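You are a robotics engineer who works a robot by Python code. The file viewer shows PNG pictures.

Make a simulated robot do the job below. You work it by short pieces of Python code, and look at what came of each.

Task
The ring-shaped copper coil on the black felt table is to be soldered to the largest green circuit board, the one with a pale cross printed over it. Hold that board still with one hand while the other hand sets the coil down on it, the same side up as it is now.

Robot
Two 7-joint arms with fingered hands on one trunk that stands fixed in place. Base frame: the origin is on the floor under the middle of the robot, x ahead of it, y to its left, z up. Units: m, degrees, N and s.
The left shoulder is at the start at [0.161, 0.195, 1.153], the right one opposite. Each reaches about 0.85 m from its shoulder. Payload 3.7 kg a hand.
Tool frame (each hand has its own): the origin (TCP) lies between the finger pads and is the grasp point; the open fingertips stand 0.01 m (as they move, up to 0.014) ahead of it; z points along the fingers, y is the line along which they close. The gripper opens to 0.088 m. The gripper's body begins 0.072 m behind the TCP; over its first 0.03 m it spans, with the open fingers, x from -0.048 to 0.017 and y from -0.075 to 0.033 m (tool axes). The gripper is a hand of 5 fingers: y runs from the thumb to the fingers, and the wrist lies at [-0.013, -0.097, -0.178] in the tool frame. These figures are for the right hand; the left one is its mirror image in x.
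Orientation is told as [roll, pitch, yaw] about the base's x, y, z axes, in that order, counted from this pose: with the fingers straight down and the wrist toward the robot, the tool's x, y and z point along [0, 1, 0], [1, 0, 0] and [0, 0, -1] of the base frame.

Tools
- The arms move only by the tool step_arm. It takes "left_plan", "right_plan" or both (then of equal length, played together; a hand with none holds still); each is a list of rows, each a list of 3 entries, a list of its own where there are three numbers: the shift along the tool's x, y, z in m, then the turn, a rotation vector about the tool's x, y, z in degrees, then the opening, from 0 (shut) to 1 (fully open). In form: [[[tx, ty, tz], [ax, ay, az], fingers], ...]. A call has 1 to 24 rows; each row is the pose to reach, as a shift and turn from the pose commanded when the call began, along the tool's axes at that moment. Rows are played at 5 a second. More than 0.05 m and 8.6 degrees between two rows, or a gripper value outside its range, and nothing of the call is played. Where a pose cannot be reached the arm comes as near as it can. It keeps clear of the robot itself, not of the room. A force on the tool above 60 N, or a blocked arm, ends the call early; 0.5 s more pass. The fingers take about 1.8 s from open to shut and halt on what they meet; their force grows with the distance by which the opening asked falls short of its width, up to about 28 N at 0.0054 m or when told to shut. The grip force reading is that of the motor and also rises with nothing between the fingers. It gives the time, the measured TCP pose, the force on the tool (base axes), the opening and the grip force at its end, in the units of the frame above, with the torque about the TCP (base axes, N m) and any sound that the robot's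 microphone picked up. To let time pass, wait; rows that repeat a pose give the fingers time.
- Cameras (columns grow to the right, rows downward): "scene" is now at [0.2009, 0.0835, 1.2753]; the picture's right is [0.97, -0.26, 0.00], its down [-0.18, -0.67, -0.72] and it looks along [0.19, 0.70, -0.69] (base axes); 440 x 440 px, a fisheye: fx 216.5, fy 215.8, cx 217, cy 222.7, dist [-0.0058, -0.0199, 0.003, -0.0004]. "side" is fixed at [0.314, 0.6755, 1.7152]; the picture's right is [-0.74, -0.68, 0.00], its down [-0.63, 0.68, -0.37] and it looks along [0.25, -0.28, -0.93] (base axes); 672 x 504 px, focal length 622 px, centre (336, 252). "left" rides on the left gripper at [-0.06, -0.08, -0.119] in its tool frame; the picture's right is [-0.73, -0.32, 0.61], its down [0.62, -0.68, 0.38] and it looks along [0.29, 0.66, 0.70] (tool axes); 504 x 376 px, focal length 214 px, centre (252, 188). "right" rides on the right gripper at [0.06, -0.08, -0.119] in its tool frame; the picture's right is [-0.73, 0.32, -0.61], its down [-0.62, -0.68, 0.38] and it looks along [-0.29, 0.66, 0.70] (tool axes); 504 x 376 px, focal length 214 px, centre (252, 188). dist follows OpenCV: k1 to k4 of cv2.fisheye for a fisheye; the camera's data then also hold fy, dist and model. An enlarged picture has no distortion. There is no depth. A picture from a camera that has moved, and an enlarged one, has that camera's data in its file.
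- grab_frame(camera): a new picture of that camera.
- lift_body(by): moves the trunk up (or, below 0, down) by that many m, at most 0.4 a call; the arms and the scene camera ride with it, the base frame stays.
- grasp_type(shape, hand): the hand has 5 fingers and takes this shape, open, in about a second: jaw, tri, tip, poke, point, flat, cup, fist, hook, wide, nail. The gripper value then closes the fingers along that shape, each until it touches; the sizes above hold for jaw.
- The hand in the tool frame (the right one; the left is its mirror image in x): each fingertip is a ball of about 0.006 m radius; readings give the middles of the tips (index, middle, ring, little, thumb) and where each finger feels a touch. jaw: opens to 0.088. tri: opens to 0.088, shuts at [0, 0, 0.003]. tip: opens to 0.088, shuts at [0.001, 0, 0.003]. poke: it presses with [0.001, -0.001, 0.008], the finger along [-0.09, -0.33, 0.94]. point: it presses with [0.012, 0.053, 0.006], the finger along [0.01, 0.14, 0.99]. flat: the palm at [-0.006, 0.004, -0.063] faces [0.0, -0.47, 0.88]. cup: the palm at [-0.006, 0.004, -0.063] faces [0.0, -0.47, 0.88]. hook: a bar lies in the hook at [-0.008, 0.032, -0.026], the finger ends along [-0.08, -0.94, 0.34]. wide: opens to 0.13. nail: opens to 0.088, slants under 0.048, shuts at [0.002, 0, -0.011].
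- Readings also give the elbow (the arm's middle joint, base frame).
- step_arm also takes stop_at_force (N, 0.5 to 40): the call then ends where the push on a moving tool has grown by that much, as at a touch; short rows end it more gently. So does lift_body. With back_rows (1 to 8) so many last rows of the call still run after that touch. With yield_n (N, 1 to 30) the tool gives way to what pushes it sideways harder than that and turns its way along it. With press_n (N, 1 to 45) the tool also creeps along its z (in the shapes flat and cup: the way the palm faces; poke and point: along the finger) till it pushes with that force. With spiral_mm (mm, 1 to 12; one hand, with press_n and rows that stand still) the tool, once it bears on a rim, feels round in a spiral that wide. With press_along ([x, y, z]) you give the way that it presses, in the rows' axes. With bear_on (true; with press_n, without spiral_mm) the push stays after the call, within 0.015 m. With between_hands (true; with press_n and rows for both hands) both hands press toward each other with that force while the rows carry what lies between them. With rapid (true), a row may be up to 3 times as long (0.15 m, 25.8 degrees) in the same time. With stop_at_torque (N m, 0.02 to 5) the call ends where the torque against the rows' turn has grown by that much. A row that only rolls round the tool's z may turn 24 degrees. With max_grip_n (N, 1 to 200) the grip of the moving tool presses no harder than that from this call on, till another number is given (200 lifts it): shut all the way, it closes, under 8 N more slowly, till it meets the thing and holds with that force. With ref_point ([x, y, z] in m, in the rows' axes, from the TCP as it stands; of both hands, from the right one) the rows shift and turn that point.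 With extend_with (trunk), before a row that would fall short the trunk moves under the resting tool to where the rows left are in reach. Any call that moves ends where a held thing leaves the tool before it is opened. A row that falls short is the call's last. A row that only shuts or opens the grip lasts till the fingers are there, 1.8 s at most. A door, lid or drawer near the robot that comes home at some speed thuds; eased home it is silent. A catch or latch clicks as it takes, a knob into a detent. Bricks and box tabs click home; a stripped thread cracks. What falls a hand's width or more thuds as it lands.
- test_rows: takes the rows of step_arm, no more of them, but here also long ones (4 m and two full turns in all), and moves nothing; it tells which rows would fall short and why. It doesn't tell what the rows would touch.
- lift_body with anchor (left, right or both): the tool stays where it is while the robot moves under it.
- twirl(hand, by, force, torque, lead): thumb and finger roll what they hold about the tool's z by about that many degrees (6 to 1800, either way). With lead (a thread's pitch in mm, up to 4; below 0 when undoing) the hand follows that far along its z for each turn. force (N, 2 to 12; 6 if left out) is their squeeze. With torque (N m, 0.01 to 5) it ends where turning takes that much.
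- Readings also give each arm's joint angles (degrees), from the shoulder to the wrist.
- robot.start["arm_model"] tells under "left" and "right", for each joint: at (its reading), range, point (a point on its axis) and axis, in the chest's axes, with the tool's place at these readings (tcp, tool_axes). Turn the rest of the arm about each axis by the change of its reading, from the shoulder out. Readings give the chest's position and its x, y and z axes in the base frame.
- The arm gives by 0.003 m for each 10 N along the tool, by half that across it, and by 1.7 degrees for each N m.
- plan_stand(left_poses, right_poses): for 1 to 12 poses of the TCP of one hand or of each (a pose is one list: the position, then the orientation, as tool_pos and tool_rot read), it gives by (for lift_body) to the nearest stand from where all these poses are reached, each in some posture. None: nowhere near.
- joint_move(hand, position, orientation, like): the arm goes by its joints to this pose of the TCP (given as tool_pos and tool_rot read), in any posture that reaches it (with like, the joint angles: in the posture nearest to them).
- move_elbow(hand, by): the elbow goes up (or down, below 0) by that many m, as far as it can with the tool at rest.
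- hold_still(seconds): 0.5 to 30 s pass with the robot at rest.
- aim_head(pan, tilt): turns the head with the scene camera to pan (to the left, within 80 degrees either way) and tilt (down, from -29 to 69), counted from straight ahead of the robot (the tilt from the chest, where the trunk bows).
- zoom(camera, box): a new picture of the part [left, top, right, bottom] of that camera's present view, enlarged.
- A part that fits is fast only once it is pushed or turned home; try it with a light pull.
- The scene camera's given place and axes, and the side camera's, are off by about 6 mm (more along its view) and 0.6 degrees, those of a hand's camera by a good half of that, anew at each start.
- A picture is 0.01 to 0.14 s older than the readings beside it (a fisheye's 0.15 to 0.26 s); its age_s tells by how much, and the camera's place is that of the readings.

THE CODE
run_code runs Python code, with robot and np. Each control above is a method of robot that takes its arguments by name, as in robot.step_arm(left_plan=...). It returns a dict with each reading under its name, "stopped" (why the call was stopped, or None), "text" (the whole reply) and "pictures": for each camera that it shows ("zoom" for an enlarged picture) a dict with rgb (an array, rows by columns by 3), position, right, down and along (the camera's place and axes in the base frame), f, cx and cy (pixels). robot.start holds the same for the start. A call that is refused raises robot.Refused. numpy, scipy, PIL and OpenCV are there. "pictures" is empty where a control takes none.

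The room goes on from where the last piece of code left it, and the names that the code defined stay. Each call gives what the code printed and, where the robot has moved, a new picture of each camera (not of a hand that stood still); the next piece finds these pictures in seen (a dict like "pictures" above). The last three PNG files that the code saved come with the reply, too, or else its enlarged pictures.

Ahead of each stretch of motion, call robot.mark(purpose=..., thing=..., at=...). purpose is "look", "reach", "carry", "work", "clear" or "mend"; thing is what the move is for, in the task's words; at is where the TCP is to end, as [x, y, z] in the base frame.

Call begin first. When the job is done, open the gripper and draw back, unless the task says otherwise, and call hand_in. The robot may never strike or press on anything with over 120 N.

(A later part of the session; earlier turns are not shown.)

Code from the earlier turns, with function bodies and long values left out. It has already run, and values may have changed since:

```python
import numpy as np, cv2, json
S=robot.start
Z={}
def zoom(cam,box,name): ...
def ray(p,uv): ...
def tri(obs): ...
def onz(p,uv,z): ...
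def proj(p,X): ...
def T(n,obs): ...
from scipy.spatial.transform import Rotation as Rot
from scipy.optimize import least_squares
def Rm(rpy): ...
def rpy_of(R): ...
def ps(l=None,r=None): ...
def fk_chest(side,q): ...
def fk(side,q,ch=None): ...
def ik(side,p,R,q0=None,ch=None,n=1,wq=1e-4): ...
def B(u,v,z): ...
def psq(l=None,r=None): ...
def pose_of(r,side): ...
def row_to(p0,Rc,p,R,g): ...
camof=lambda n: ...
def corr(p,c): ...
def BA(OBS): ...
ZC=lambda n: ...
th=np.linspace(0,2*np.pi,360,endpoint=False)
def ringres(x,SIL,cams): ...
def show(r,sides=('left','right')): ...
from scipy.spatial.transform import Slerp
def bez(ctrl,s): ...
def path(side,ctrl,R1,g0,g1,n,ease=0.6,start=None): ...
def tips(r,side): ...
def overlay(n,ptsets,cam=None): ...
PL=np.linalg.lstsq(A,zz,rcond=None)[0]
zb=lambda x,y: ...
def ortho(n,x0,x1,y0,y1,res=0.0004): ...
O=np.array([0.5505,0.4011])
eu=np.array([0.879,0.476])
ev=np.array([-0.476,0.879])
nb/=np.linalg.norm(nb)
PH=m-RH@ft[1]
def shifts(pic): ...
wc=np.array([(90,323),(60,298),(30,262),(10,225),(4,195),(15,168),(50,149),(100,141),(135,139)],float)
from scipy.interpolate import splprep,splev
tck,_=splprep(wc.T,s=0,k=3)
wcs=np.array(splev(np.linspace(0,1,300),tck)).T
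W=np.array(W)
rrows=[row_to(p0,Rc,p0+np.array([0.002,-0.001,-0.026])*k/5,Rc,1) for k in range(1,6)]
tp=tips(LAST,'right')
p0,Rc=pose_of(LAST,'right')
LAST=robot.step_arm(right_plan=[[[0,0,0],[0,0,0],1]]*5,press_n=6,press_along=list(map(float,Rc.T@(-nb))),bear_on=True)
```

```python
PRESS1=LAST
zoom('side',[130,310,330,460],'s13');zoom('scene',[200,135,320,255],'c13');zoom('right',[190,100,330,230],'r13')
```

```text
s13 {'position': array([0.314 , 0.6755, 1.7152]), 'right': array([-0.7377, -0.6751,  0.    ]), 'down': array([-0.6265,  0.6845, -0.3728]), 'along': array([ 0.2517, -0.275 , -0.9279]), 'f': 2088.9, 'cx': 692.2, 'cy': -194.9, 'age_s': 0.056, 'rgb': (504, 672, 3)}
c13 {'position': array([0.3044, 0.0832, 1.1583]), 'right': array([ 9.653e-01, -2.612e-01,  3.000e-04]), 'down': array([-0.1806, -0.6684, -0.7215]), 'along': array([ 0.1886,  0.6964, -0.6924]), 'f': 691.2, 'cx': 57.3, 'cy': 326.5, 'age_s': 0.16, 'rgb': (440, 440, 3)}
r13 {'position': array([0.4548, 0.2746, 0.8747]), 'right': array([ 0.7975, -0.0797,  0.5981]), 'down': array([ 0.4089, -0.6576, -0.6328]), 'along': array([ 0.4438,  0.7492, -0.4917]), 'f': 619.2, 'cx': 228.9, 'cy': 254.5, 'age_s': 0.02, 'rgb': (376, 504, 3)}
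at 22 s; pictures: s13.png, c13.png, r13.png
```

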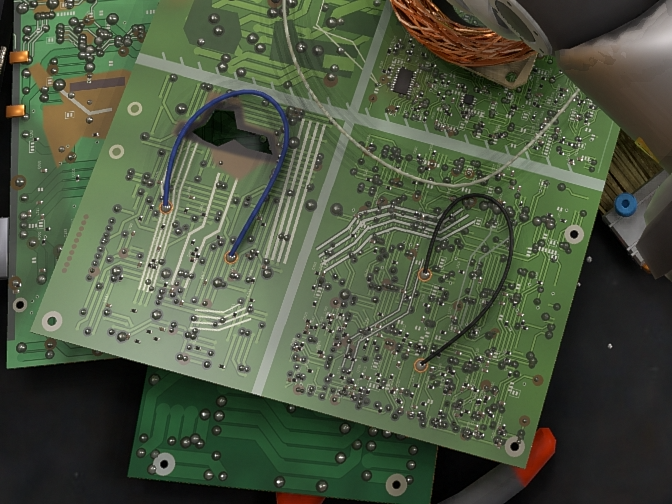

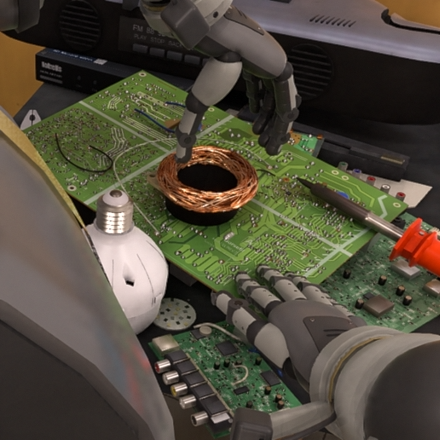

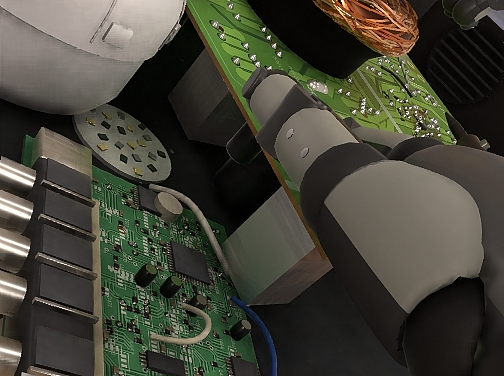

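```python
g=robot.grab_frame(camera='side');print(g['text']);shifts(g['pictures']['side'])
zoom('left',[210,165,370,345],'l14');zoom('side',[130,310,330,460],'s14');zoom('scene',[235,150,295,210],'c14')
def flow(a,b,mask=None,n=300):
    A=cv2.cvtColor(a,cv2.COLOR_RGB2GRAY);Bq=cv2.cvtColor(b,cv2.COLOR_RGB2GRAY)
    p=cv2.goodFeaturesToTrack(A,n,0.03,8,mask=mask)
    q,st,er=cv2.calcOpticalFlowPyrLK(A,Bq,p,None,winSize=(21,21),maxLevel=3)
    p2,st2,_=cv2.calcOpticalFlowPyrLK(Bq,A,q,None,winSize=(21,21),maxLevel=3)
    ok=(st[:,0]==1)&(np.linalg.norm(p2-p,axis=2)[:,0]<0.4);return p[ok,0],q[ok,0]
def green(im):
    im=im.astype(int);m=((im[...,1]>im[...,0]+12)&(im[...,1]>im[...,2]+25)).astype(np.uint8)
    m=cv2.morphologyEx(m,cv2.MORPH_CLOSE,np.ones((9,9)));return cv2.erode(m,np.ones((15,15)))*255
def onboard(cam,uv):
    o,d=ray(cam,uv);t=(PL[0]+PL[1]*o[0]+PL[2]*o[1]-o[2])/(d[2]-PL[1]*d[0]-PL[2]*d[1]);return o+t*d
def board_motion(pairs):
    D=[]
    for a,b in pairs:
        p,q=flow(Z[a]['rgb'],Z[b]['rgb'],green(Z[a]['rgb']));Xb=np.array([onboard(ZC(a),uv) for uv in p])
        u=(Xb[:,:2]-O)@eu;v=(Xb[:,:2]-O)@ev;k=(u>0.004)&(u<0.21)&(v>0.004)&(v<0.30)
        D.append((ZC(b),Xb[k],q[k]));print(a,b,k.sum(),np.median(q[k]-p[k],axis=0))
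    c0=np.array([0.56,0.55,0.822])
    def f(x): return np.concatenate([(proj(cam,Rot.from_rotvec(x[3:]).apply(Xb-c0)+c0+x[:3])-q).ravel() for cam,Xb,q in D])
    r=least_squares(f,np.zeros(6),loss='soft_l1',x_scale=0.01);x=r.x
    print('shift mm',(x[:3]*1000).round(1),'rot deg',np.degrees(x[3:]).round(2),'res',np.median(abs(r.fun)).round(2))
    for n,(u,v) in dict(near=(0,0),top=(0.21,0),far=(0.21,0.31),far2=(0,0.31),finger=(0.036,0.032)).items():
        p=B(u,v,0);p[2]=zb(*p[:2]);print(n,((Rot.from_rotvec(x[3:]).apply(p-c0)+c0+x[:3]-p)*1000).round(1))
    return x
xm=board_motion([('l12','l14'),('s3','s14'),('c12','c14')])
```

```text
taken
board_far [ 1.48 -0.92]
board_top [ 0.12 -0.16]
iron [-0.29 -0.05]
l14 {'position': array([0.492 , 0.4723, 1.0012]), 'right': array([-0.3388, -0.6932, -0.6361]), 'down': array([-0.6903,  0.6426, -0.3324]), 'along': array([ 0.6392,  0.3265, -0.6963]), 'f': 447.2, 'cx': 172.6, 'cy': 48.0, 'age_s': 0.019, 'rgb': (376, 504, 3)}
s14 {'position': array([0.314 , 0.6755, 1.7152]), 'right': array([-0.7377, -0.6751,  0.    ]), 'down': array([-0.6265,  0.6845, -0.3728]), 'along': array([ 0.2517, -0.275 , -0.9279]), 'f': 2088.9, 'cx': 692.2, 'cy': -194.9, 'age_s': 0.056, 'rgb': (504, 672, 3)}
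c14 {'position': array([0.3044, 0.0832, 1.1583]), 'right': array([ 9.653e-01, -2.612e-01,  3.000e-04]), 'down': array([-0.1806, -0.6684, -0.7215]), 'along': array([ 0.1886,  0.6964, -0.6924]), 'f': 1416.7, 'cx': -118.0, 'cy': 522.8, 'age_s': 0.16, 'rgb': (440, 440, 3)}
l12 l14 122 [7.4171906  0.50551987]
s3 s14 90 [ 6.896927  -3.0971985]
c12 c14 135 [-0.40428925  5.43692   ]
shift mm [-1.3 -2.3 -0.2] rot deg [ 2.84 -1.57  0.23] res 0.15
near [-0.4 -1.7 -7.8]
top [-0.9 -1.2  2.2]
far [-2.6 -3.  11.6]
far2 [-2.1 -3.5  1.6]
finger [-0.6 -1.8 -5.2]
at 22 s; pictures: l14.png, s14.png, c14.png
```

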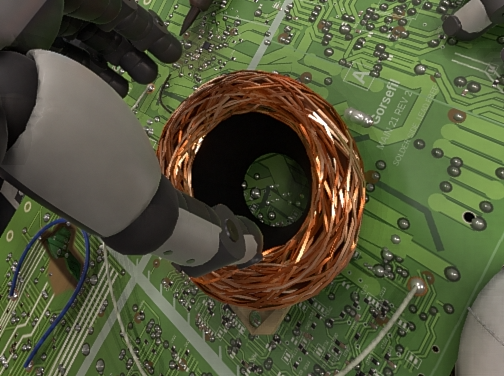

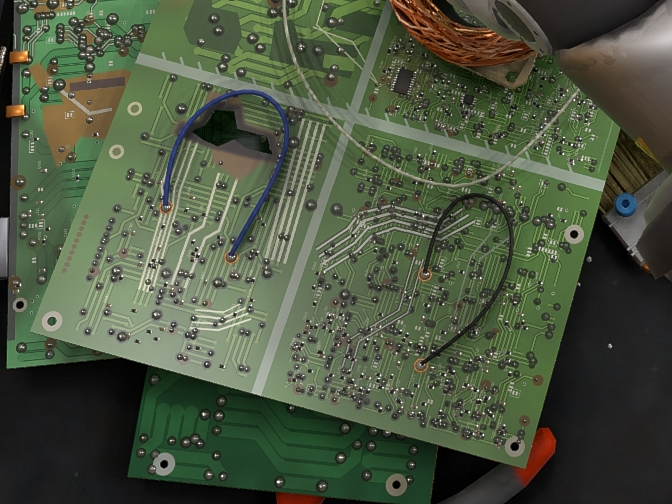

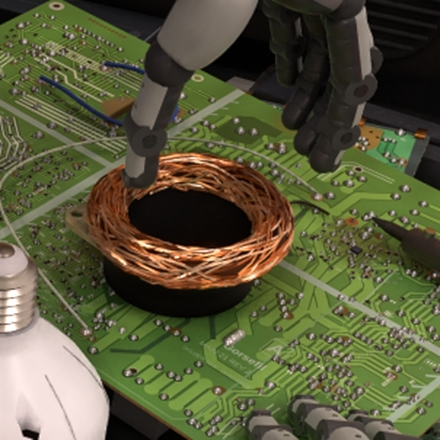

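```python
SIL3={'l14':dict(o=[(159,160),(170,115),(205,83),(252,71),(305,83),(345,120),(366,180),(357,240),(325,286),(270,305),(220,299),(185,277)],i=[(192,175),(203,138),(228,116),(262,112),(293,133),(311,178),(305,218),(282,242)]),
'c14':dict(o=[(83,212),(97,180),(128,162),(195,153),(245,170),(280,198),(293,236),(278,267),(243,286),(188,289),(132,272),(97,243)],i=[(127,213),(175,191),(213,198),(246,220),(243,243),(203,247),(158,239)])}
r=least_squares(lambda x:ringres(x,SIL3,ZC),[0.555,0.538,0.85,0.0334,0.0081,0,0],x_scale=0.01,loss='soft_l1')
print(r.x.round(4),np.std(r.fun));RING3=r.x
for nm,cam in (('corr',ZC),('raw',lambda n:Z[n])):
    r=least_squares(lambda x:ringres(np.r_[x,0.0334,0.0081,RING3[5:]],{'l14':SIL3['l14']},cam),RING3[:3],x_scale=0.01);print(nm,r.x.round(4),np.std(r.fun))
zoom('right',[230,40,370,160],'r14')
nb2=Rot.from_rotvec(xm[3:]).apply(nb);print(nb2)
n3=np.array([RING3[5],RING3[6],1]);a=np.cross([0,1,0],n3);a/=np.linalg.norm(a);b=np.cross(n3/np.linalg.norm(n3),a)
ring3=RING3[:3]+RING3[3]*(np.outer(np.cos(th[::10]),a)+np.outer(np.sin(th[::10]),b))
for n in ('l14','c14','r14'): overlay(n,[(ring3,(0,255,255),2),(tips(LAST,'left'),(255,0,255),4)])
```

```text
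[ 0.5556  0.5409  0.8486  0.0348  0.0081  0.0221 -0.0649] 0.7896001688553739
corr [0.5529 0.5378 0.8558] 0.8461536959477644
raw [0.5547 0.5375 0.8557] 0.8846600406910886
r14 {'position': array([0.4548, 0.2746, 0.8747]), 'right': array([ 0.7975, -0.0797,  0.5981]), 'down': array([ 0.4089, -0.6576, -0.6328]), 'along': array([ 0.4438,  0.7492, -0.4917]), 'f': 670.8, 'cx': 101.6, 'cy': 463.7, 'age_s': 0.02, 'rgb': (376, 504, 3)}
[ 0.00099802 -0.10067364  0.994919  ]
at 22 s; pictures: l14.png, c14.png, r14.png
```

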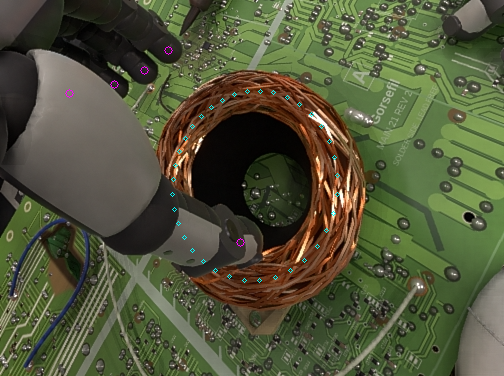

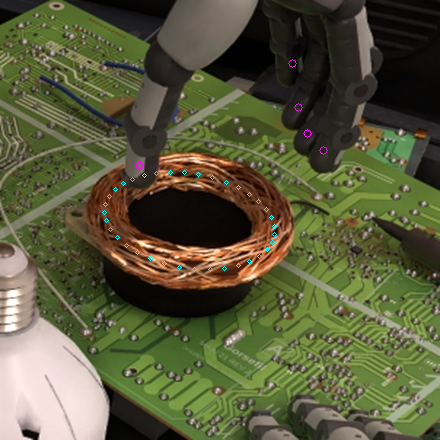

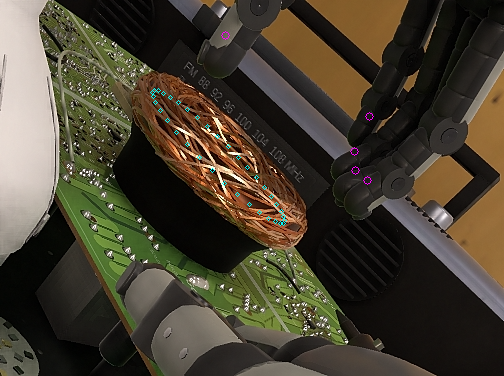

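```python
RG2=Rm([5.0,0.5,0]);cc=np.array([0.555,0.539,0.8525])
G2=cc-RG2@np.array([0.004,-0.001,-0.0075]);print(G2)
p0,Rc=pose_of(LAST,'left');up=-RG2[:,2]
sl=Slerp([0,1],Rot.from_matrix([Rc,RG2]))
top=G2+up*0.034
way=[(p0+(top-p0)*0.35,0.35,0.62),(p0+(top-p0)*0.75,0.75,0.74),(top-up*0.002,1,0.78)]+[(G2+up*h,1,0.78) for h in (0.026,0.019,0.012,0.005,0)]
lrows=[row_to(p0,Rc,p,sl(a).as_matrix(),g) for p,a,g in way]
robot.mark(purpose='mend',thing='copper coil',at=list(map(float,G2)))
LAST=robot.step_arm(left_plan=lrows,stop_at_force=3.5);print(LAST['text'])
zoom('left',[180,150,350,320],'l15');zoom('right',[230,40,370,160],'r15')
```

```text
[0.55593172 0.53566889 0.84467149]
time: 24.8
left_tool_pos: [0.5557, 0.5351, 0.8439]
left_tool_rot: [4.8, 0.5, 0.1]
left_ft_force: [-0.2, -0.7, 0.6]
left_moment: [-0.03, -0.01, -0.04]
left_width: 0.1026
left_finger_force: 0.1
left_shape: wide
left_fingertips: [[-0.0048, 0.0562, -0.0014], [0.0093, 0.0567, 0.0004], [0.0228, 0.0567, -0.0042], [0.0358, 0.0541, -0.0201], [0.0, -0.0573, -0.0033]]
left_joint angles: [-34.0, 68.6, 76.1, 113.1, 78.7, -55.8, 2.6]
left_elbow: [0.1519, 0.5184, 1.0162]
right_tool_pos: [0.5325, 0.3709, 0.7803]
right_tool_rot: [6.2, -17.6, 73.6]
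right_ft_force: [-0.3, -2.2, 4.4]
right_still pressing with: 6
right_moment: [0.38, -0.2, -0.06]
right_width: 0.0001
right_finger_force: 0.2
right_shape: flat
right_fingertips: [[0.0104, 0.0801, -0.0192], [-0.009, 0.0893, -0.0171], [-0.0269, 0.0824, -0.0196], [-0.0447, 0.0614, -0.0284], [0.034, 0.0479, -0.0393]]
right_touch: [-, [-0.0088, 0.0893, -0.0136], [-0.0278, 0.0811, -0.0158], -, -]
right_joint angles: [111.8, -14.4, -94.8, 83.1, -134.3, 37.5, -140.6]
right_elbow: [0.5394, -0.0835, 0.9432]
left joints allow a turn about the tool's z of: [170.0, -150.0]
trunk travel left (down, up): [-0.076, 0.34]
chest position: [0.2263, 0.0003, 1.0583]
chest axes: [[0.7538, 0.0003, -0.6571], [0.0, 1.0, 0.0004], [0.6571, -0.0003, 0.7538]]
head pan, tilt: [74.9, 43.8]
l15 {'position': array([0.478 , 0.4661, 0.9602]), 'right': array([-0.3264, -0.6727, -0.664 ]), 'down': array([-0.6855,  0.6522, -0.3237]), 'along': array([ 0.6508,  0.3496, -0.674 ]), 'f': 473.5, 'cx': 223.2, 'cy': 84.0, 'age_s': 0.044, 'rgb': (376, 504, 3)}
r15 {'position': array([0.4546, 0.2744, 0.8748]), 'right': array([ 0.797 , -0.0796,  0.5988]), 'down': array([ 0.4096, -0.6574, -0.6326]), 'along': array([ 0.4439,  0.7494, -0.4913]), 'f': 670.8, 'cx': 101.6, 'cy': 463.7, 'age_s': 0.045, 'rgb': (376, 504, 3)}
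at 25 s; pictures: scene, left, side, l15.png, r15.png
```

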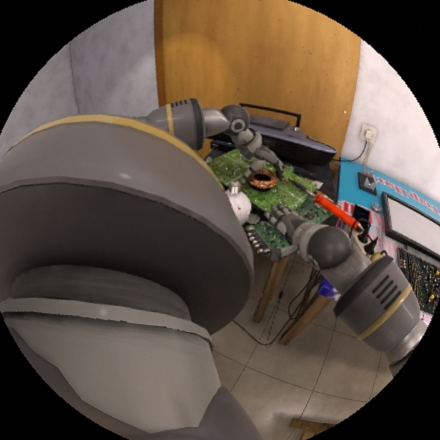

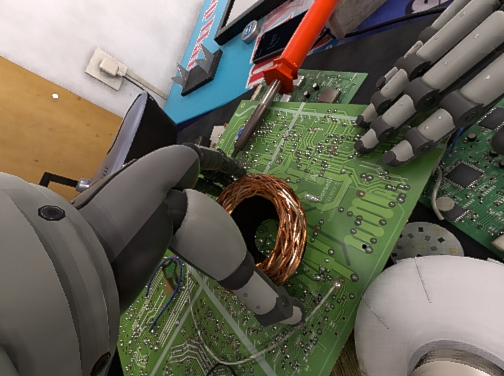

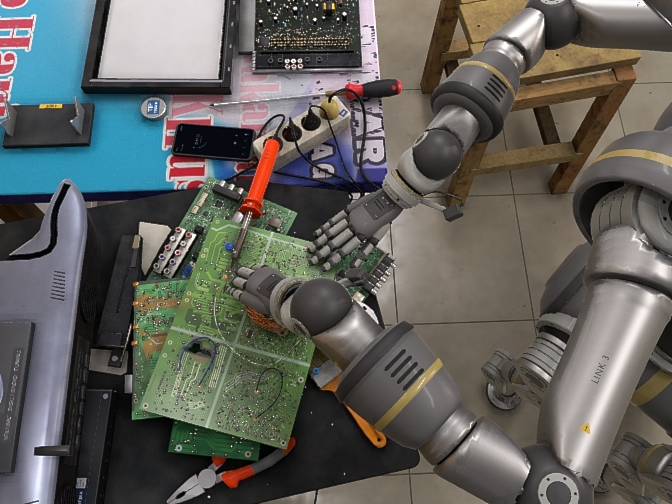

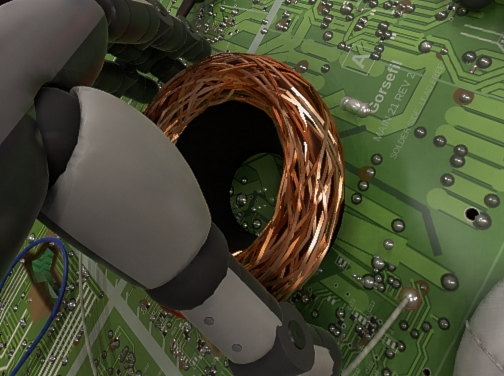

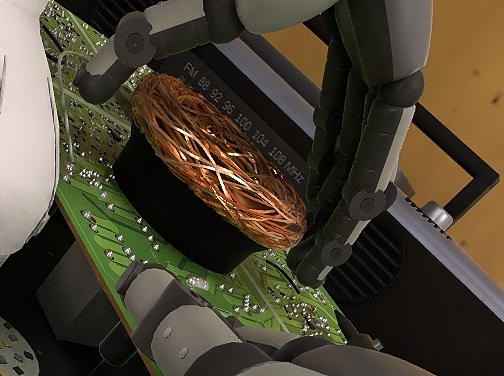

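```python
robot.mark(purpose='mend',thing='copper coil',at=list(map(float,G2)))
LAST=robot.step_arm(left_plan=[[[0,0,0],[0,0,0],0.0]],max_grip_n=20);print(LAST['text'])
zoom('left',[180,150,350,320],'l16');zoom('right',[230,40,370,160],'r16')
```

```text
time: 27.5
left_tool_pos: [0.5566, 0.5369, 0.8455]
left_tool_rot: [4.8, 0.6, 0.1]
left_ft_force: [0.4, 1.4, 0.7]
left_mean force: [-0.18, 0.13, 0.37]
left_moment: [-0.06, 0.09, -0.02]
left_width: 0.0675
left_finger_force: 19.7
left_shape: wide
left_fingertips: [[-0.0056, 0.0354, 0.0029], [0.0099, 0.0355, 0.0038], [0.0226, 0.0312, 0.0003], [0.036, 0.033, -0.0103], [-0.0001, -0.0467, 0.0016]]
left_touch: [[-0.0058, 0.036, -0.0099], [0.0095, 0.0326, 0.0011], [0.0218, 0.0282, -0.0008], -, [-0.0008, -0.0411, -0.008]]
left_joint angles: [-34.0, 68.7, 76.2, 113.0, 78.8, -56.0, 2.6]
left_elbow: [0.1521, 0.5144, 1.0159]
right_tool_pos: [0.5327, 0.3729, 0.7826]
right_tool_rot: [6.2, -17.6, 73.4]
right_ft_force: [-0.3, -1.3, 6.4]
right_mean force: [0.12, -0.3, 5.73]
right_still pressing with: 6
right_moment: [0.49, -0.24, -0.09]
right_width: 0.0001
right_finger_force: 0.2
right_shape: flat
right_fingertips: [[0.0099, 0.0789, -0.0186], [-0.0088, 0.0888, -0.0157], [-0.0269, 0.0824, -0.0196], [-0.0461, 0.0614, -0.0274], [0.034, 0.0479, -0.0393]]
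right_touch: [-, [-0.0091, 0.0886, -0.0118], [-0.0277, 0.0814, -0.0159], -, -]
right_joint angles: [111.8, -14.4, -94.7, 83.0, -134.5, 37.5, -140.5]
right_elbow: [0.5394, -0.0835, 0.9432]
left joints allow a turn about the tool's z of: [170.0, -150.0]
trunk travel left (down, up): [-0.076, 0.34]
chest position: [0.2263, 0.0003, 1.0584]
chest axes: [[0.7539, 0.0003, -0.657], [0.0, 1.0, 0.0005], [0.657, -0.0004, 0.7539]]
head pan, tilt: [74.9, 43.8]
l16 {'position': array([0.4788, 0.4663, 0.9625]), 'right': array([-0.3274, -0.6728, -0.6634]), 'down': array([-0.6862,  0.652 , -0.3226]), 'along': array([ 0.6496,  0.3497, -0.6751]), 'f': 473.5, 'cx': 223.2, 'cy': 84.0, 'age_s': 0.047, 'rgb': (376, 504, 3)}
r16 {'position': array([0.4547, 0.2759, 0.8747]), 'right': array([ 0.7963, -0.0811,  0.5995]), 'down': array([ 0.4096, -0.6569, -0.633 ]), 'along': array([ 0.4451,  0.7496, -0.4899]), 'f': 670.8, 'cx': 101.6, 'cy': 463.7, 'age_s': 0.015, 'rgb': (376, 504, 3)}
at 28 s; pictures: scene, left, side, l16.png, r16.png
```

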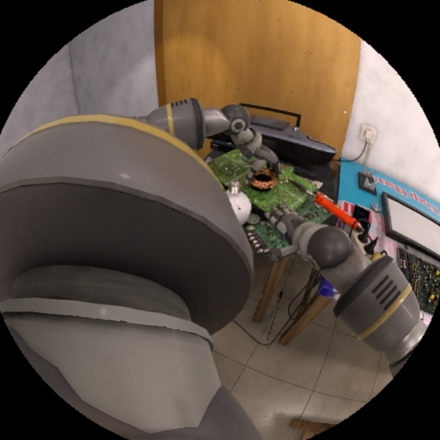

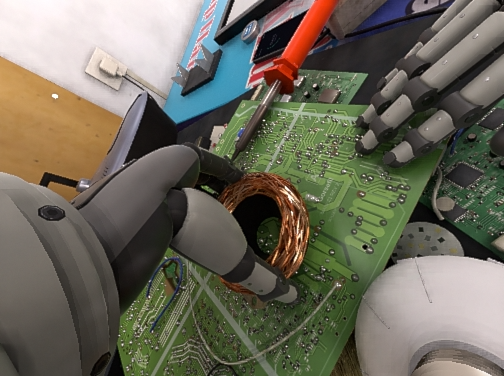

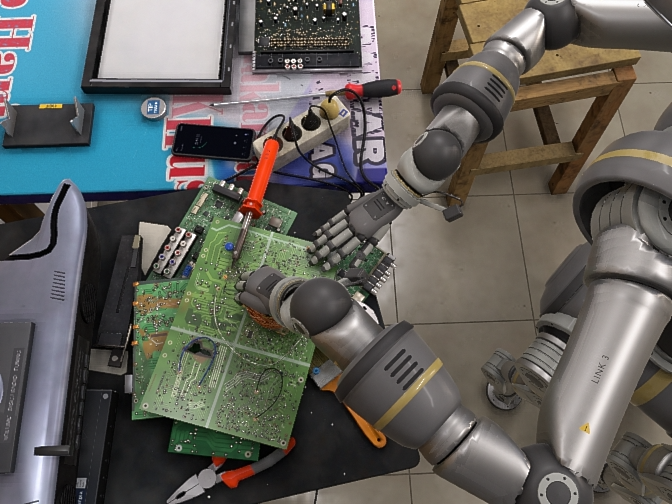

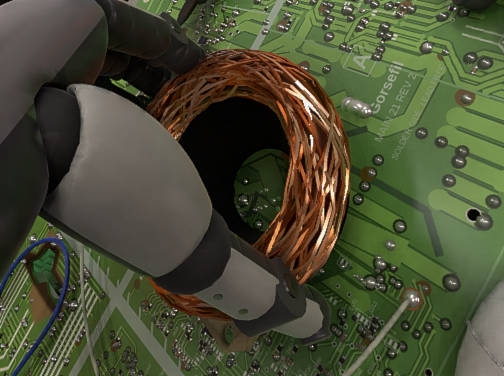

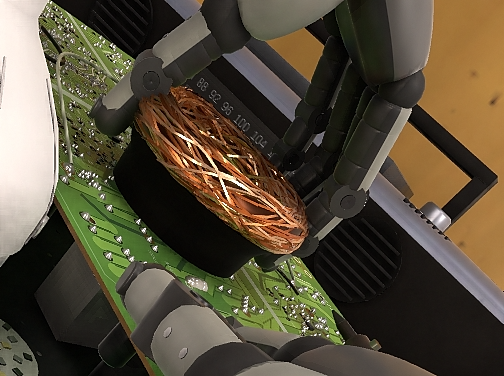

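```python
GR2=LAST
p0,Rc=pose_of(LAST,'left');up=nb2/np.linalg.norm(nb2)
d=np.array([0.012,0.004,0.0]);d-=up*(d@up);PLACE=p0+d
way=[(0,0.005),(0.05,0.014),(0.2,0.024),(0.5,0.031),(0.8,0.029),(0.95,0.021),(1,0.013)]
lrows=[row_to(p0,Rc,p0+d*a+up*h,Rc,0.0) for a,h in way]
robot.mark(purpose='mend',thing='copper coil',at=list(map(float,PLACE)))
LAST=robot.step_arm(left_plan=lrows);show(LAST)
if LAST['stopped'] is None:
    zoom('right',[230,40,370,160],'r17')
    p1,R1=pose_of(LAST,'left')
    lrows=[row_to(p1,R1,PLACE+up*h,R1,0.0) for h in (0.009,0.005,0.002,0.0,-0.002,-0.004,-0.006)]
    robot.mark(purpose='carry',thing='copper coil',at=list(map(float,PLACE)))
    LAST=robot.step_arm(left_plan=lrows,stop_at_force=3.5);print(LAST['text']);print(PLACE)
    zoom('right',[230,40,370,160],'r18')
```

```text
t 29.8 stopped None
left {'tool_pos': [0.5704, 0.5389, 0.8598], 'tool_rot': [4.9, 0.4, 0.1], 'ft_force': [0.5, 0.5, 4.0], 'moment': [-0.03, 0.19, -0.03], 'width': 0.0658, 'finger_force': 20.7, 'shape': 'wide', 'fingertips': [[-0.0054, 0.0328, 0.0036], [0.0096, 0.0323, 0.0031], [0.023, 0.0262, 0.0005], [0.0357, 0.0304, -0.0108], [0.002, -0.0436, 0.003]], 'touch': [[-0.0052, 0.0299, 0.003], [0.0072, 0.0292, 0.0042], [0.0213, 0.0216, -0.0007], None, [0.0014, -0.0394, 0.0029]], 'joint angles': [-32.5, 71.1, 77.3, 111.1, 79.6, -58.3, 2.7], 'elbow': [0.1697, 0.5213, 1.0181]}
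right {'tool_pos': [0.5325, 0.3727, 0.7824], 'tool_rot': [6.2, -17.5, 73.6], 'ft_force': [-0.6, 0.1, 6.0], 'still pressing with': 6, 'moment': [0.34, -0.18, -0.01], 'width': 0.0001, 'finger_force': 0.0, 'shape': 'flat', 'fingertips': [[0.0099, 0.0801, -0.0181], [-0.009, 0.088, -0.0163], [-0.0282, 0.082, -0.0197], [-0.0459, 0.0619, -0.0285], [0.034, 0.0479, -0.0393]], 'touch': [None, [-0.0085, 0.0876, -0.013], [-0.0287, 0.0815, -0.0157], None, None], 'joint angles': [111.8, -14.5, -94.8, 82.9, -134.2, 37.4, -140.7], 'elbow': [0.5392, -0.083, 0.9422]}
{"left joints allow a turn about the tool's z of": [170.0, -160.0], 'trunk travel left (down, up)': [-0.076, 0.34], 'chest position': [0.226, 0.0003, 1.0585], 'chest axes': [[0.7543, 0.0003, -0.6565], [0.0, 1.0, 0.0005], [0.6565, -0.0004, 0.7543]], 'head pan, tilt': [74.9, 43.8]}
r17 {'position': array([0.4538, 0.2745, 0.8757]), 'right': array([ 0.7982, -0.0782,  0.5972]), 'down': array([ 0.409 , -0.6576, -0.6327]), 'along': array([ 0.4422,  0.7493, -0.4929]), 'f': 670.8, 'cx': 101.6, 'cy': 463.7, 'age_s': 0.024, 'rgb': (376, 504, 3)}
time: 31.0
left_tool_pos: [0.5699, 0.5387, 0.8617]
left_tool_rot: [4.8, 0.5, 0.1]
left_ft_force: [0.3, 0.9, 0.9]
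left_moment: [0.0, 0.06, -0.04]
left_width: 0.0654
left_finger_force: 19.9
left_shape: wide
left_fingertips: [[-0.0041, 0.0328, 0.0032], [0.0103, 0.0327, 0.0039], [0.0232, 0.0264, 0.0], [0.0352, 0.0303, -0.0103], [0.0, -0.044, 0.0031]]
left_touch: [[-0.0042, 0.0314, 0.0026], [0.0083, 0.0289, 0.0031], -, -, [0.0001, -0.0405, 0.0033]]
left_joint angles: [-32.2, 70.9, 77.3, 111.1, 79.8, -58.6, 2.4]
left_elbow: [0.1665, 0.516, 1.0181]
right_tool_pos: [0.533, 0.3726, 0.7829]
right_tool_rot: [6.0, -17.8, 73.6]
right_ft_force: [-0.8, -0.8, 6.4]
right_still pressing with: 6
right_moment: [0.51, -0.27, -0.04]
right_width: 0.0001
right_finger_force: 0.0
right_shape: flat
right_fingertips: [[0.0099, 0.0801, -0.0181], [-0.0089, 0.0888, -0.0157], [-0.0265, 0.0812, -0.0188], [-0.0454, 0.0601, -0.026], [0.034, 0.0479, -0.0393]]
right_touch: [-, [-0.0092, 0.0887, -0.0119], [-0.0274, 0.0808, -0.0156], -, -]
right_joint angles: [111.8, -14.3, -94.7, 83.1, -134.6, 37.4, -140.6]
right_elbow: [0.539, -0.0867, 0.9392]
left joints allow a turn about the tool's z of: [170.0, -160.0]
trunk travel left (down, up): [-0.076, 0.34]
chest position: [0.2263, 0.0002, 1.0583]
chest axes: [[0.7538, 0.0003, -0.6571], [0.0, 1.0, 0.0005], [0.6571, -0.0004, 0.7538]]
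head pan, tilt: [74.9, 43.8]
stopped in row 2 (left hand): the force on the tool changed by as much as was asked; the commanded pose now lies on the row's line, as far along as the tool got
[0.56860039 0.54086066 0.84588873]
r18 {'position': array([0.4548, 0.2755, 0.8751]), 'right': array([ 0.7962, -0.0816,  0.5995]), 'down': array([ 0.4103, -0.6552, -0.6342]), 'along': array([ 0.4446,  0.7509, -0.4882]), 'f': 670.8, 'cx': 101.6, 'cy': 463.7, 'age_s': 0.045, 'rgb': (376, 504, 3)}
at 31 s; pictures: scene, left, side, r17.png, r18.png
```

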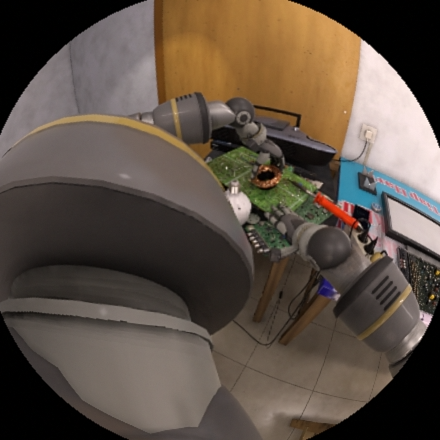

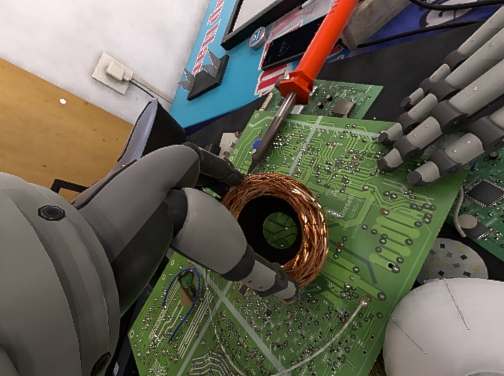

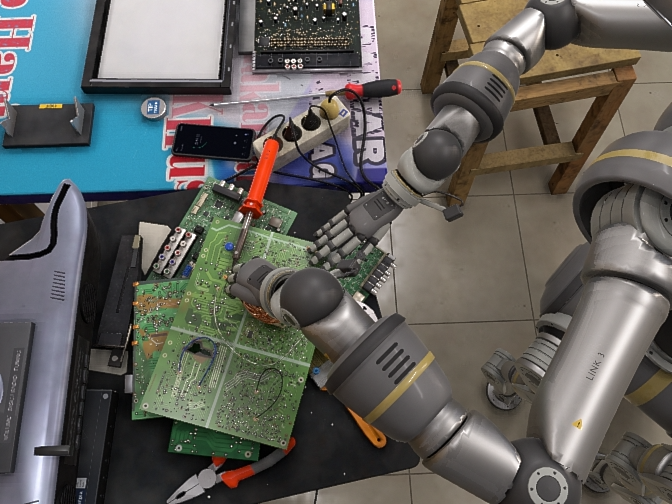

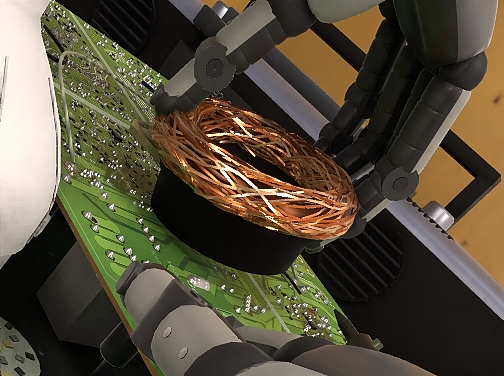

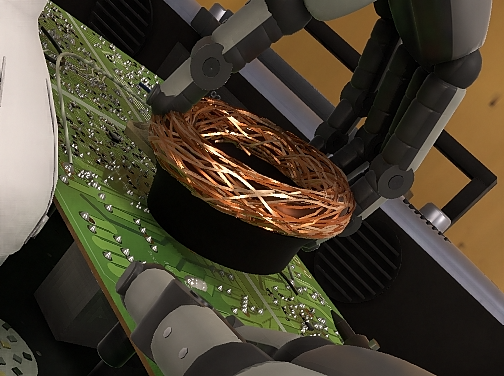

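```python
zoom('left',[210,155,370,335],'l19');zoom('scene',[235,150,295,210],'c19')
```

```text
l19 {'position': array([0.4902, 0.4678, 0.9765]), 'right': array([-0.3283, -0.6727, -0.6632]), 'down': array([-0.685 ,  0.6529, -0.3232]), 'along': array([ 0.6504,  0.3481, -0.6751]), 'f': 447.2, 'cx': 172.6, 'cy': 68.9, 'age_s': 0.044, 'rgb': (376, 504, 3)}
c19 {'position': array([0.3043, 0.0829, 1.1582]), 'right': array([ 9.653e-01, -2.612e-01,  4.000e-04]), 'down': array([-0.1805, -0.6683, -0.7217]), 'along': array([ 0.1887,  0.6966, -0.6922]), 'f': 1416.7, 'cx': -118.0, 'cy': 522.8, 'age_s': 0.185, 'rgb': (440, 440, 3)}
at 31 s; pictures: l19.png, c19.png
```

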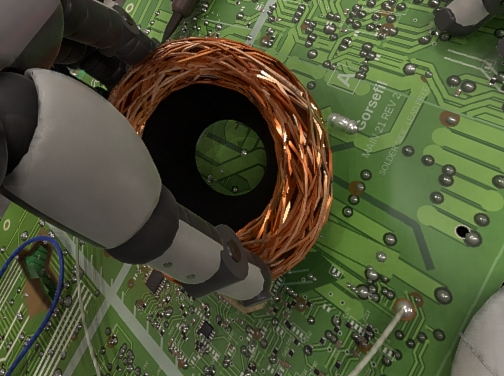

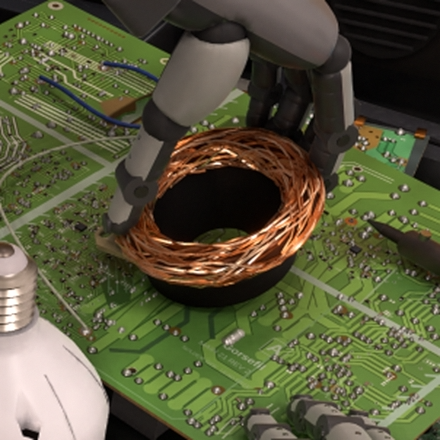

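```python
SIL4={'l19':dict(o=[(110,103),(140,60),(195,38),(250,45),(300,85),(328,140),(333,195),(318,245),(285,273)],i=[(143,130),(165,97),(200,83),(240,93),(268,125),(277,170),(268,208),(240,233)]),
'c19':dict(o=[(180,142),(230,128),(285,135),(317,165),(325,200),(305,245),(260,274),(205,287),(155,280),(125,260)],i=[(154,210),(180,178),(225,167),(268,177),(282,200),(265,230),(225,243),(175,241)]),
'r18':dict(o=[(205,98),(260,112),(320,150),(355,195),(345,230),(310,239),(250,227),(190,193),(155,155)],i=[])}
r=least_squares(lambda x:ringres(x,SIL4,ZC),[0.565,0.538,0.855,0.0334,0.0081,-0.2,-0.2],x_scale=0.01,loss='soft_l1')
print(r.x.round(4),np.std(r.fun));RING4=r.x
n4=np.array([RING4[5],RING4[6],1]);n4/=np.linalg.norm(n4)
ax=np.cross(n4,nb2);ang=np.degrees(np.arcsin(np.linalg.norm(ax)));ax/=np.linalg.norm(ax);print('tilt',ang,'axis',ax)
dn=-(nb2-n4*(nb2@n4));dn/=np.linalg.norm(dn)
piv=RING4[:3]-n4*0.028+dn*0.029;print('pivot',piv,'board there',zb(*piv[:2]))
print('flat centre',Rot.from_rotvec(ax*np.radians(ang)).apply(RING4[:3]-piv)+piv)
p1,R1=pose_of(LAST,'left');print('ring in tool',R1.T@(RING4[:3]-p1),R1.T@n4)
for t in LAST['left_touch']:
    if t is not None:
        w=p1+R1@np.array(t);print(w.round(4),'above equator',((w-RING4[:3])@n4).round(4),'moves',(Rot.from_rotvec(ax*np.radians(ang)).apply(w-piv)+piv-w).round(4))
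```

```text
[ 0.564   0.5356  0.8561  0.0349  0.0081 -0.3235 -0.098 ] 0.7262331583855889
tilt 17.90629309419401 axis [0.00991755 0.99487156 0.10065889]
pivot [0.54496783 0.53941063 0.82078286] board there 0.8216399742568625
flat centre [0.57399434 0.53630854 0.84858285]
ring in tool [-0.00350462 -0.00586772  0.00535249] [-0.01289129 -0.31491298 -0.949033  ]
[0.6013 0.5348 0.8585] above equator -0.0091 moves [ 0.0089  0.0018 -0.0191]
[0.5988 0.5473 0.8591] above equator -0.009 moves [ 0.0089  0.0018 -0.0182]
[0.5294 0.539  0.8588] above equator 0.0128 moves [ 0.0124 -0.0004  0.0029]
at 31 s; pictures: none, as the robot has not moved
```

```python
p1,R1=pose_of(LAST,'left');pv=piv+[0,0,0.003]
lrows=[]
for a in (2,5,8,11,13.5,15.5,17,18.5):
    Q=Rot.from_rotvec(ax*np.radians(a)).as_matrix();pe=pv+Q@(p1-pv)-[0,0,0.001*a/18]
    lrows.append(row_to(p1,R1,pe,Q@R1,0.0))
t=robot.test_rows(left_plan=lrows);print(t['text'])
if 'every row is in reach' in t['text']:
    robot.mark(purpose='carry',thing='copper coil',at=list(map(float,pe)))
    LAST=robot.step_arm(left_plan=lrows,stop_at_force=4.5);print(LAST['text'])
    zoom('right',[230,40,370,160],'r20');zoom('scene',[235,150,295,210],'c20')
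```

```text
every row is in reach
left fingertips at the last pose, as now bent (base frame): [[0.608, 0.537, 0.835], [0.607, 0.551, 0.836], [0.603, 0.563, 0.842], [0.609, 0.575, 0.852], [0.535, 0.538, 0.86]]
time: 33.1
left_tool_pos: [0.5781, 0.5384, 0.8511]
left_tool_rot: [5.4, 18.6, 1.9]
left_ft_force: [-2.1, -1.2, 4.8]
left_moment: [0.0, -0.1, -0.01]
left_width: 0.0641
left_finger_force: 20.0
left_shape: wide
left_fingertips: [[-0.0038, 0.0324, 0.0025], [0.0087, 0.0309, 0.0024], [0.0232, 0.0264, 0.0], [0.0352, 0.0303, -0.0103], [0.0, -0.0449, 0.0026]]
left_touch: [[-0.0044, 0.0292, 0.0026], [0.0067, 0.0285, 0.0035], -, -, [0.0, -0.0408, 0.0028]]
left_joint angles: [-33.6, 83.5, 77.1, 101.1, 82.1, -74.9, 4.8]
left_elbow: [0.2352, 0.5251, 1.0366]
right_tool_pos: [0.5323, 0.3713, 0.7801]
right_tool_rot: [6.2, -17.4, 73.6]
right_ft_force: [1.1, -0.7, 4.6]
right_still pressing with: 6
right_moment: [0.41, -0.15, -0.03]
right_width: 0.0803
right_finger_force: 0.1
right_shape: flat
right_fingertips: [[0.0094, 0.0813, -0.021], [-0.0086, 0.09, -0.0175], [-0.028, 0.0825, -0.0217], [-0.0448, 0.0616, -0.0282], [0.034, 0.0479, -0.0393]]
right_touch: [-, [-0.009, 0.0886, -0.0131], [-0.0282, 0.0822, -0.0169], -, -]
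right_joint angles: [111.7, -14.4, -94.9, 82.9, -134.4, 37.4, -140.6]
right_elbow: [0.5368, -0.0836, 0.9408]
left joints allow a turn about the tool's z of: [150.0, -200.0]
trunk travel left (down, up): [-0.076, 0.34]
chest position: [0.2258, 0.0001, 1.0585]
chest axes: [[0.7543, 0.0004, -0.6565], [0.0, 1.0, 0.0006], [0.6565, -0.0005, 0.7543]]
head pan, tilt: [74.9, 43.8]
r20 {'position': array([0.4536, 0.2759, 0.8755]), 'right': array([ 0.7974, -0.0796,  0.5982]), 'down': array([ 0.4092, -0.6573, -0.6329]), 'along': array([ 0.4436,  0.7493, -0.4917]), 'f': 670.8, 'cx': 101.6, 'cy': 463.7, 'age_s': 0.014, 'rgb': (376, 504, 3)}
c20 {'position': array([0.3038, 0.0828, 1.1585]), 'right': array([ 9.653e-01, -2.612e-01,  7.000e-04]), 'down': array([-0.1803, -0.6682, -0.7218]), 'along': array([ 0.189 ,  0.6967, -0.6921]), 'f': 1416.7, 'cx': -118.0, 'cy': 522.8, 'age_s': 0.187, 'rgb': (440, 440, 3)}
at 33 s; pictures: scene, right, left, side, r20.png, c20.png
```

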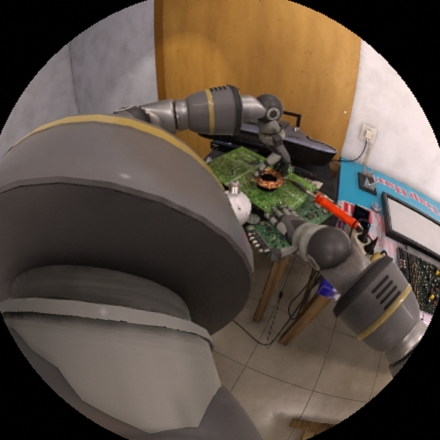

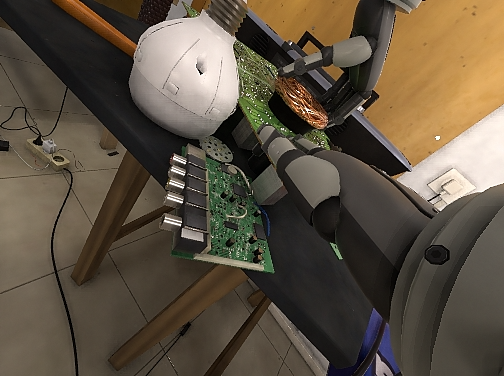

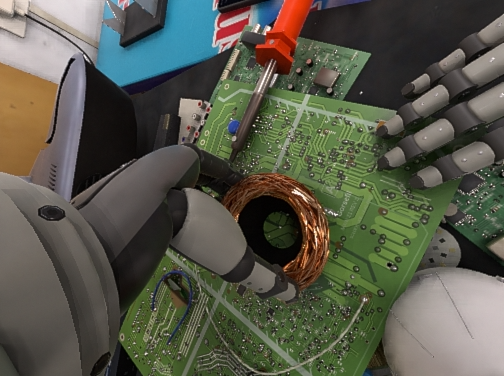

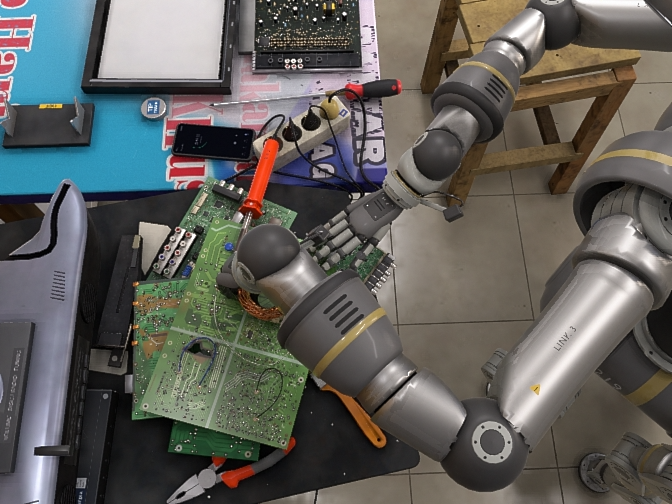

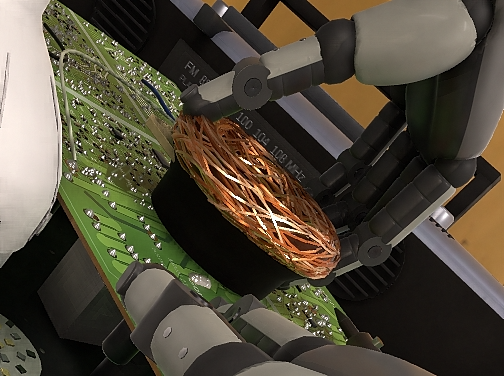

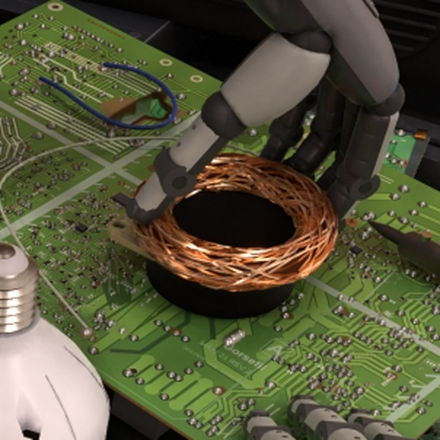

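```python
shifts(seen['side'])
p1,R1=pose_of(LAST,'left')
robot.mark(purpose='clear',thing='copper coil',at=[0.50,0.56,0.96])
cen=np.array([0.574,0.536,0.852])
def unroll(a,h):
    Q=Rot.from_rotvec(ax*np.radians(-a)).as_matrix();return cen+Q@(p1-cen)+[0,0,h],Q@R1
lrows=[row_to(p1,R1,*unroll(a,h),g) for a,h,g in [(0,0,0.6),(0,0,0.68),(1.5,0.001,0.74),(4,0.002,0.78),(7,0.003,0.8)]]
LAST=robot.step_arm(left_plan=lrows);print(LAST['text']);print(tips(LAST,'left').round(4))
zoom('right',[230,40,370,160],'r21');zoom('scene',[235,150,295,210],'c21');zoom('left',[190,130,370,330],'l21')
```

```text
Traceback (most recent call last):
  File "code40", line 2, in <module>
    shifts(seen['side'])
    ~~~~~~^^^^^^^^^^^^^^
  File "code27", line 17, in shifts
    print(n,np.round(cv2.phaseCorrelate(a[y0:y1,x0:x1],b[y0:y1,x0:x1])[0],2))
                                        ~^^^^^^^^^^^^^
TypeError: 'float' object is not subscriptable
at 33 s; pictures: none, as the robot has not moved
```

```python
REF=cv2.cvtColor(S['pictures']['side']['rgb'],cv2.COLOR_RGB2GRAY).astype(np.float32)
def shifts(pic,boxes=dict(board_far=(150,350,290,430),board_top=(190,225,222,290),iron=(235,140,290,220))):
    cur=cv2.cvtColor(pic['rgb'],cv2.COLOR_RGB2GRAY).astype(np.float32)
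    for n,(x0,y0,x1,y1) in boxes.items():
        print(n,np.round(cv2.phaseCorrelate(REF[y0:y1,x0:x1],cur[y0:y1,x0:x1])[0],2))
shifts(seen['side'])
p1,R1=pose_of(LAST,'left')
robot.mark(purpose='clear',thing='copper coil',at=[0.50,0.56,0.96])
cen=np.array([0.574,0.536,0.852])
def unroll(a,h):
    Q=Rot.from_rotvec(ax*np.radians(-a)).as_matrix();return cen+Q@(p1-cen)+[0,0,h],Q@R1
lrows=[row_to(p1,R1,*unroll(a,h),g) for a,h,g in [(0,0,0.68),(1.5,0.001,0.74),(4,0.002,0.78),(7,0.003,0.8)]]
LAST=robot.step_arm(left_plan=lrows);print(LAST['text']);print(tips(LAST,'left').round(4))
zoom('right',[230,40,370,160],'r21');zoom('scene',[235,150,295,210],'c21');zoom('left',[190,130,370,330],'l21')
```

```text
board_far [ 1.57 -0.55]
board_top [-0.46  0.13]
iron [-0.07 -0.14]
time: 36.2
left_tool_pos: [0.5776, 0.5388, 0.8522]
left_tool_rot: [5.2, 11.8, 1.2]
left_ft_force: [-0.5, 0.1, -0.1]
left_moment: [0.02, 0.0, 0.0]
left_width: 0.1002
left_finger_force: 0.0
left_shape: wide
left_fingertips: [[-0.0049, 0.0541, 0.0002], [0.008, 0.0591, -0.0021], [0.0227, 0.0585, -0.0043], [0.0354, 0.0548, -0.0203], [-0.0005, -0.0584, -0.0033]]
left_joint angles: [-32.5, 79.2, 76.6, 104.8, 80.8, -68.7, 4.4]
left_elbow: [0.2117, 0.5285, 1.0283]
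right_tool_pos: [0.5325, 0.3716, 0.7803]
right_tool_rot: [6.2, -17.4, 73.7]
right_ft_force: [0.9, 0.4, 5.3]
right_still pressing with: 6
right_moment: [0.4, -0.18, -0.02]
right_width: 0.0001
right_finger_force: 0.0
right_shape: flat
right_fingertips: [[0.0094, 0.0813, -0.021], [-0.0086, 0.09, -0.0175], [-0.028, 0.0825, -0.0217], [-0.0461, 0.0623, -0.0278], [0.034, 0.0479, -0.0393]]
right_touch: [-, [-0.0088, 0.089, -0.0126], [-0.0288, 0.0814, -0.0169], -, -]
right_joint angles: [111.9, -14.4, -94.8, 82.9, -134.2, 37.5, -140.7]
right_elbow: [0.5408, -0.0828, 0.9384]
left joints allow a turn about the tool's z of: [160.0, -100.0]
trunk travel left (down, up): [-0.075, 0.34]
chest position: [0.2264, 0.0004, 1.0583]
chest axes: [[0.7538, 0.0002, -0.6571], [0.0, 1.0, 0.0003], [0.6571, -0.0002, 0.7538]]
head pan, tilt: [74.9, 43.8]
[[0.6305 0.535  0.8405]
 [0.6359 0.5478 0.8429]
 [0.6357 0.5622 0.8464]
 [0.6353 0.5734 0.8639]
 [0.5211 0.5368 0.8673]]
r21 {'position': array([0.454 , 0.2762, 0.8759]), 'right': array([ 0.798 , -0.0784,  0.5975]), 'down': array([ 0.4091, -0.6576, -0.6327]), 'along': array([ 0.4426,  0.7492, -0.4927]), 'f': 670.8, 'cx': 101.6, 'cy': 463.7, 'age_s': 0.023, 'rgb': (376, 504, 3)}
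c21 {'position': array([0.3044, 0.0831, 1.1582]), 'right': array([ 9.653e-01, -2.612e-01,  3.000e-04]), 'down': array([-0.1807, -0.6684, -0.7215]), 'along': array([ 0.1886,  0.6965, -0.6924]), 'f': 1416.7, 'cx': -118.0, 'cy': 522.8, 'age_s': 0.163, 'rgb': (440, 440, 3)}
l21 {'position': array([0.5244, 0.468 , 0.98  ]), 'right': array([-0.4384, -0.6778, -0.5902]), 'down': array([-0.7475,  0.6396, -0.1793]), 'along': array([ 0.4989,  0.3626, -0.7872]), 'f': 402.5, 'cx': 199.4, 'cy': 109.0, 'age_s': 0.022, 'rgb': (376, 504, 3)}
at 36 s; pictures: scene, right, left, side, r21.png, c21.png, l21.png
```

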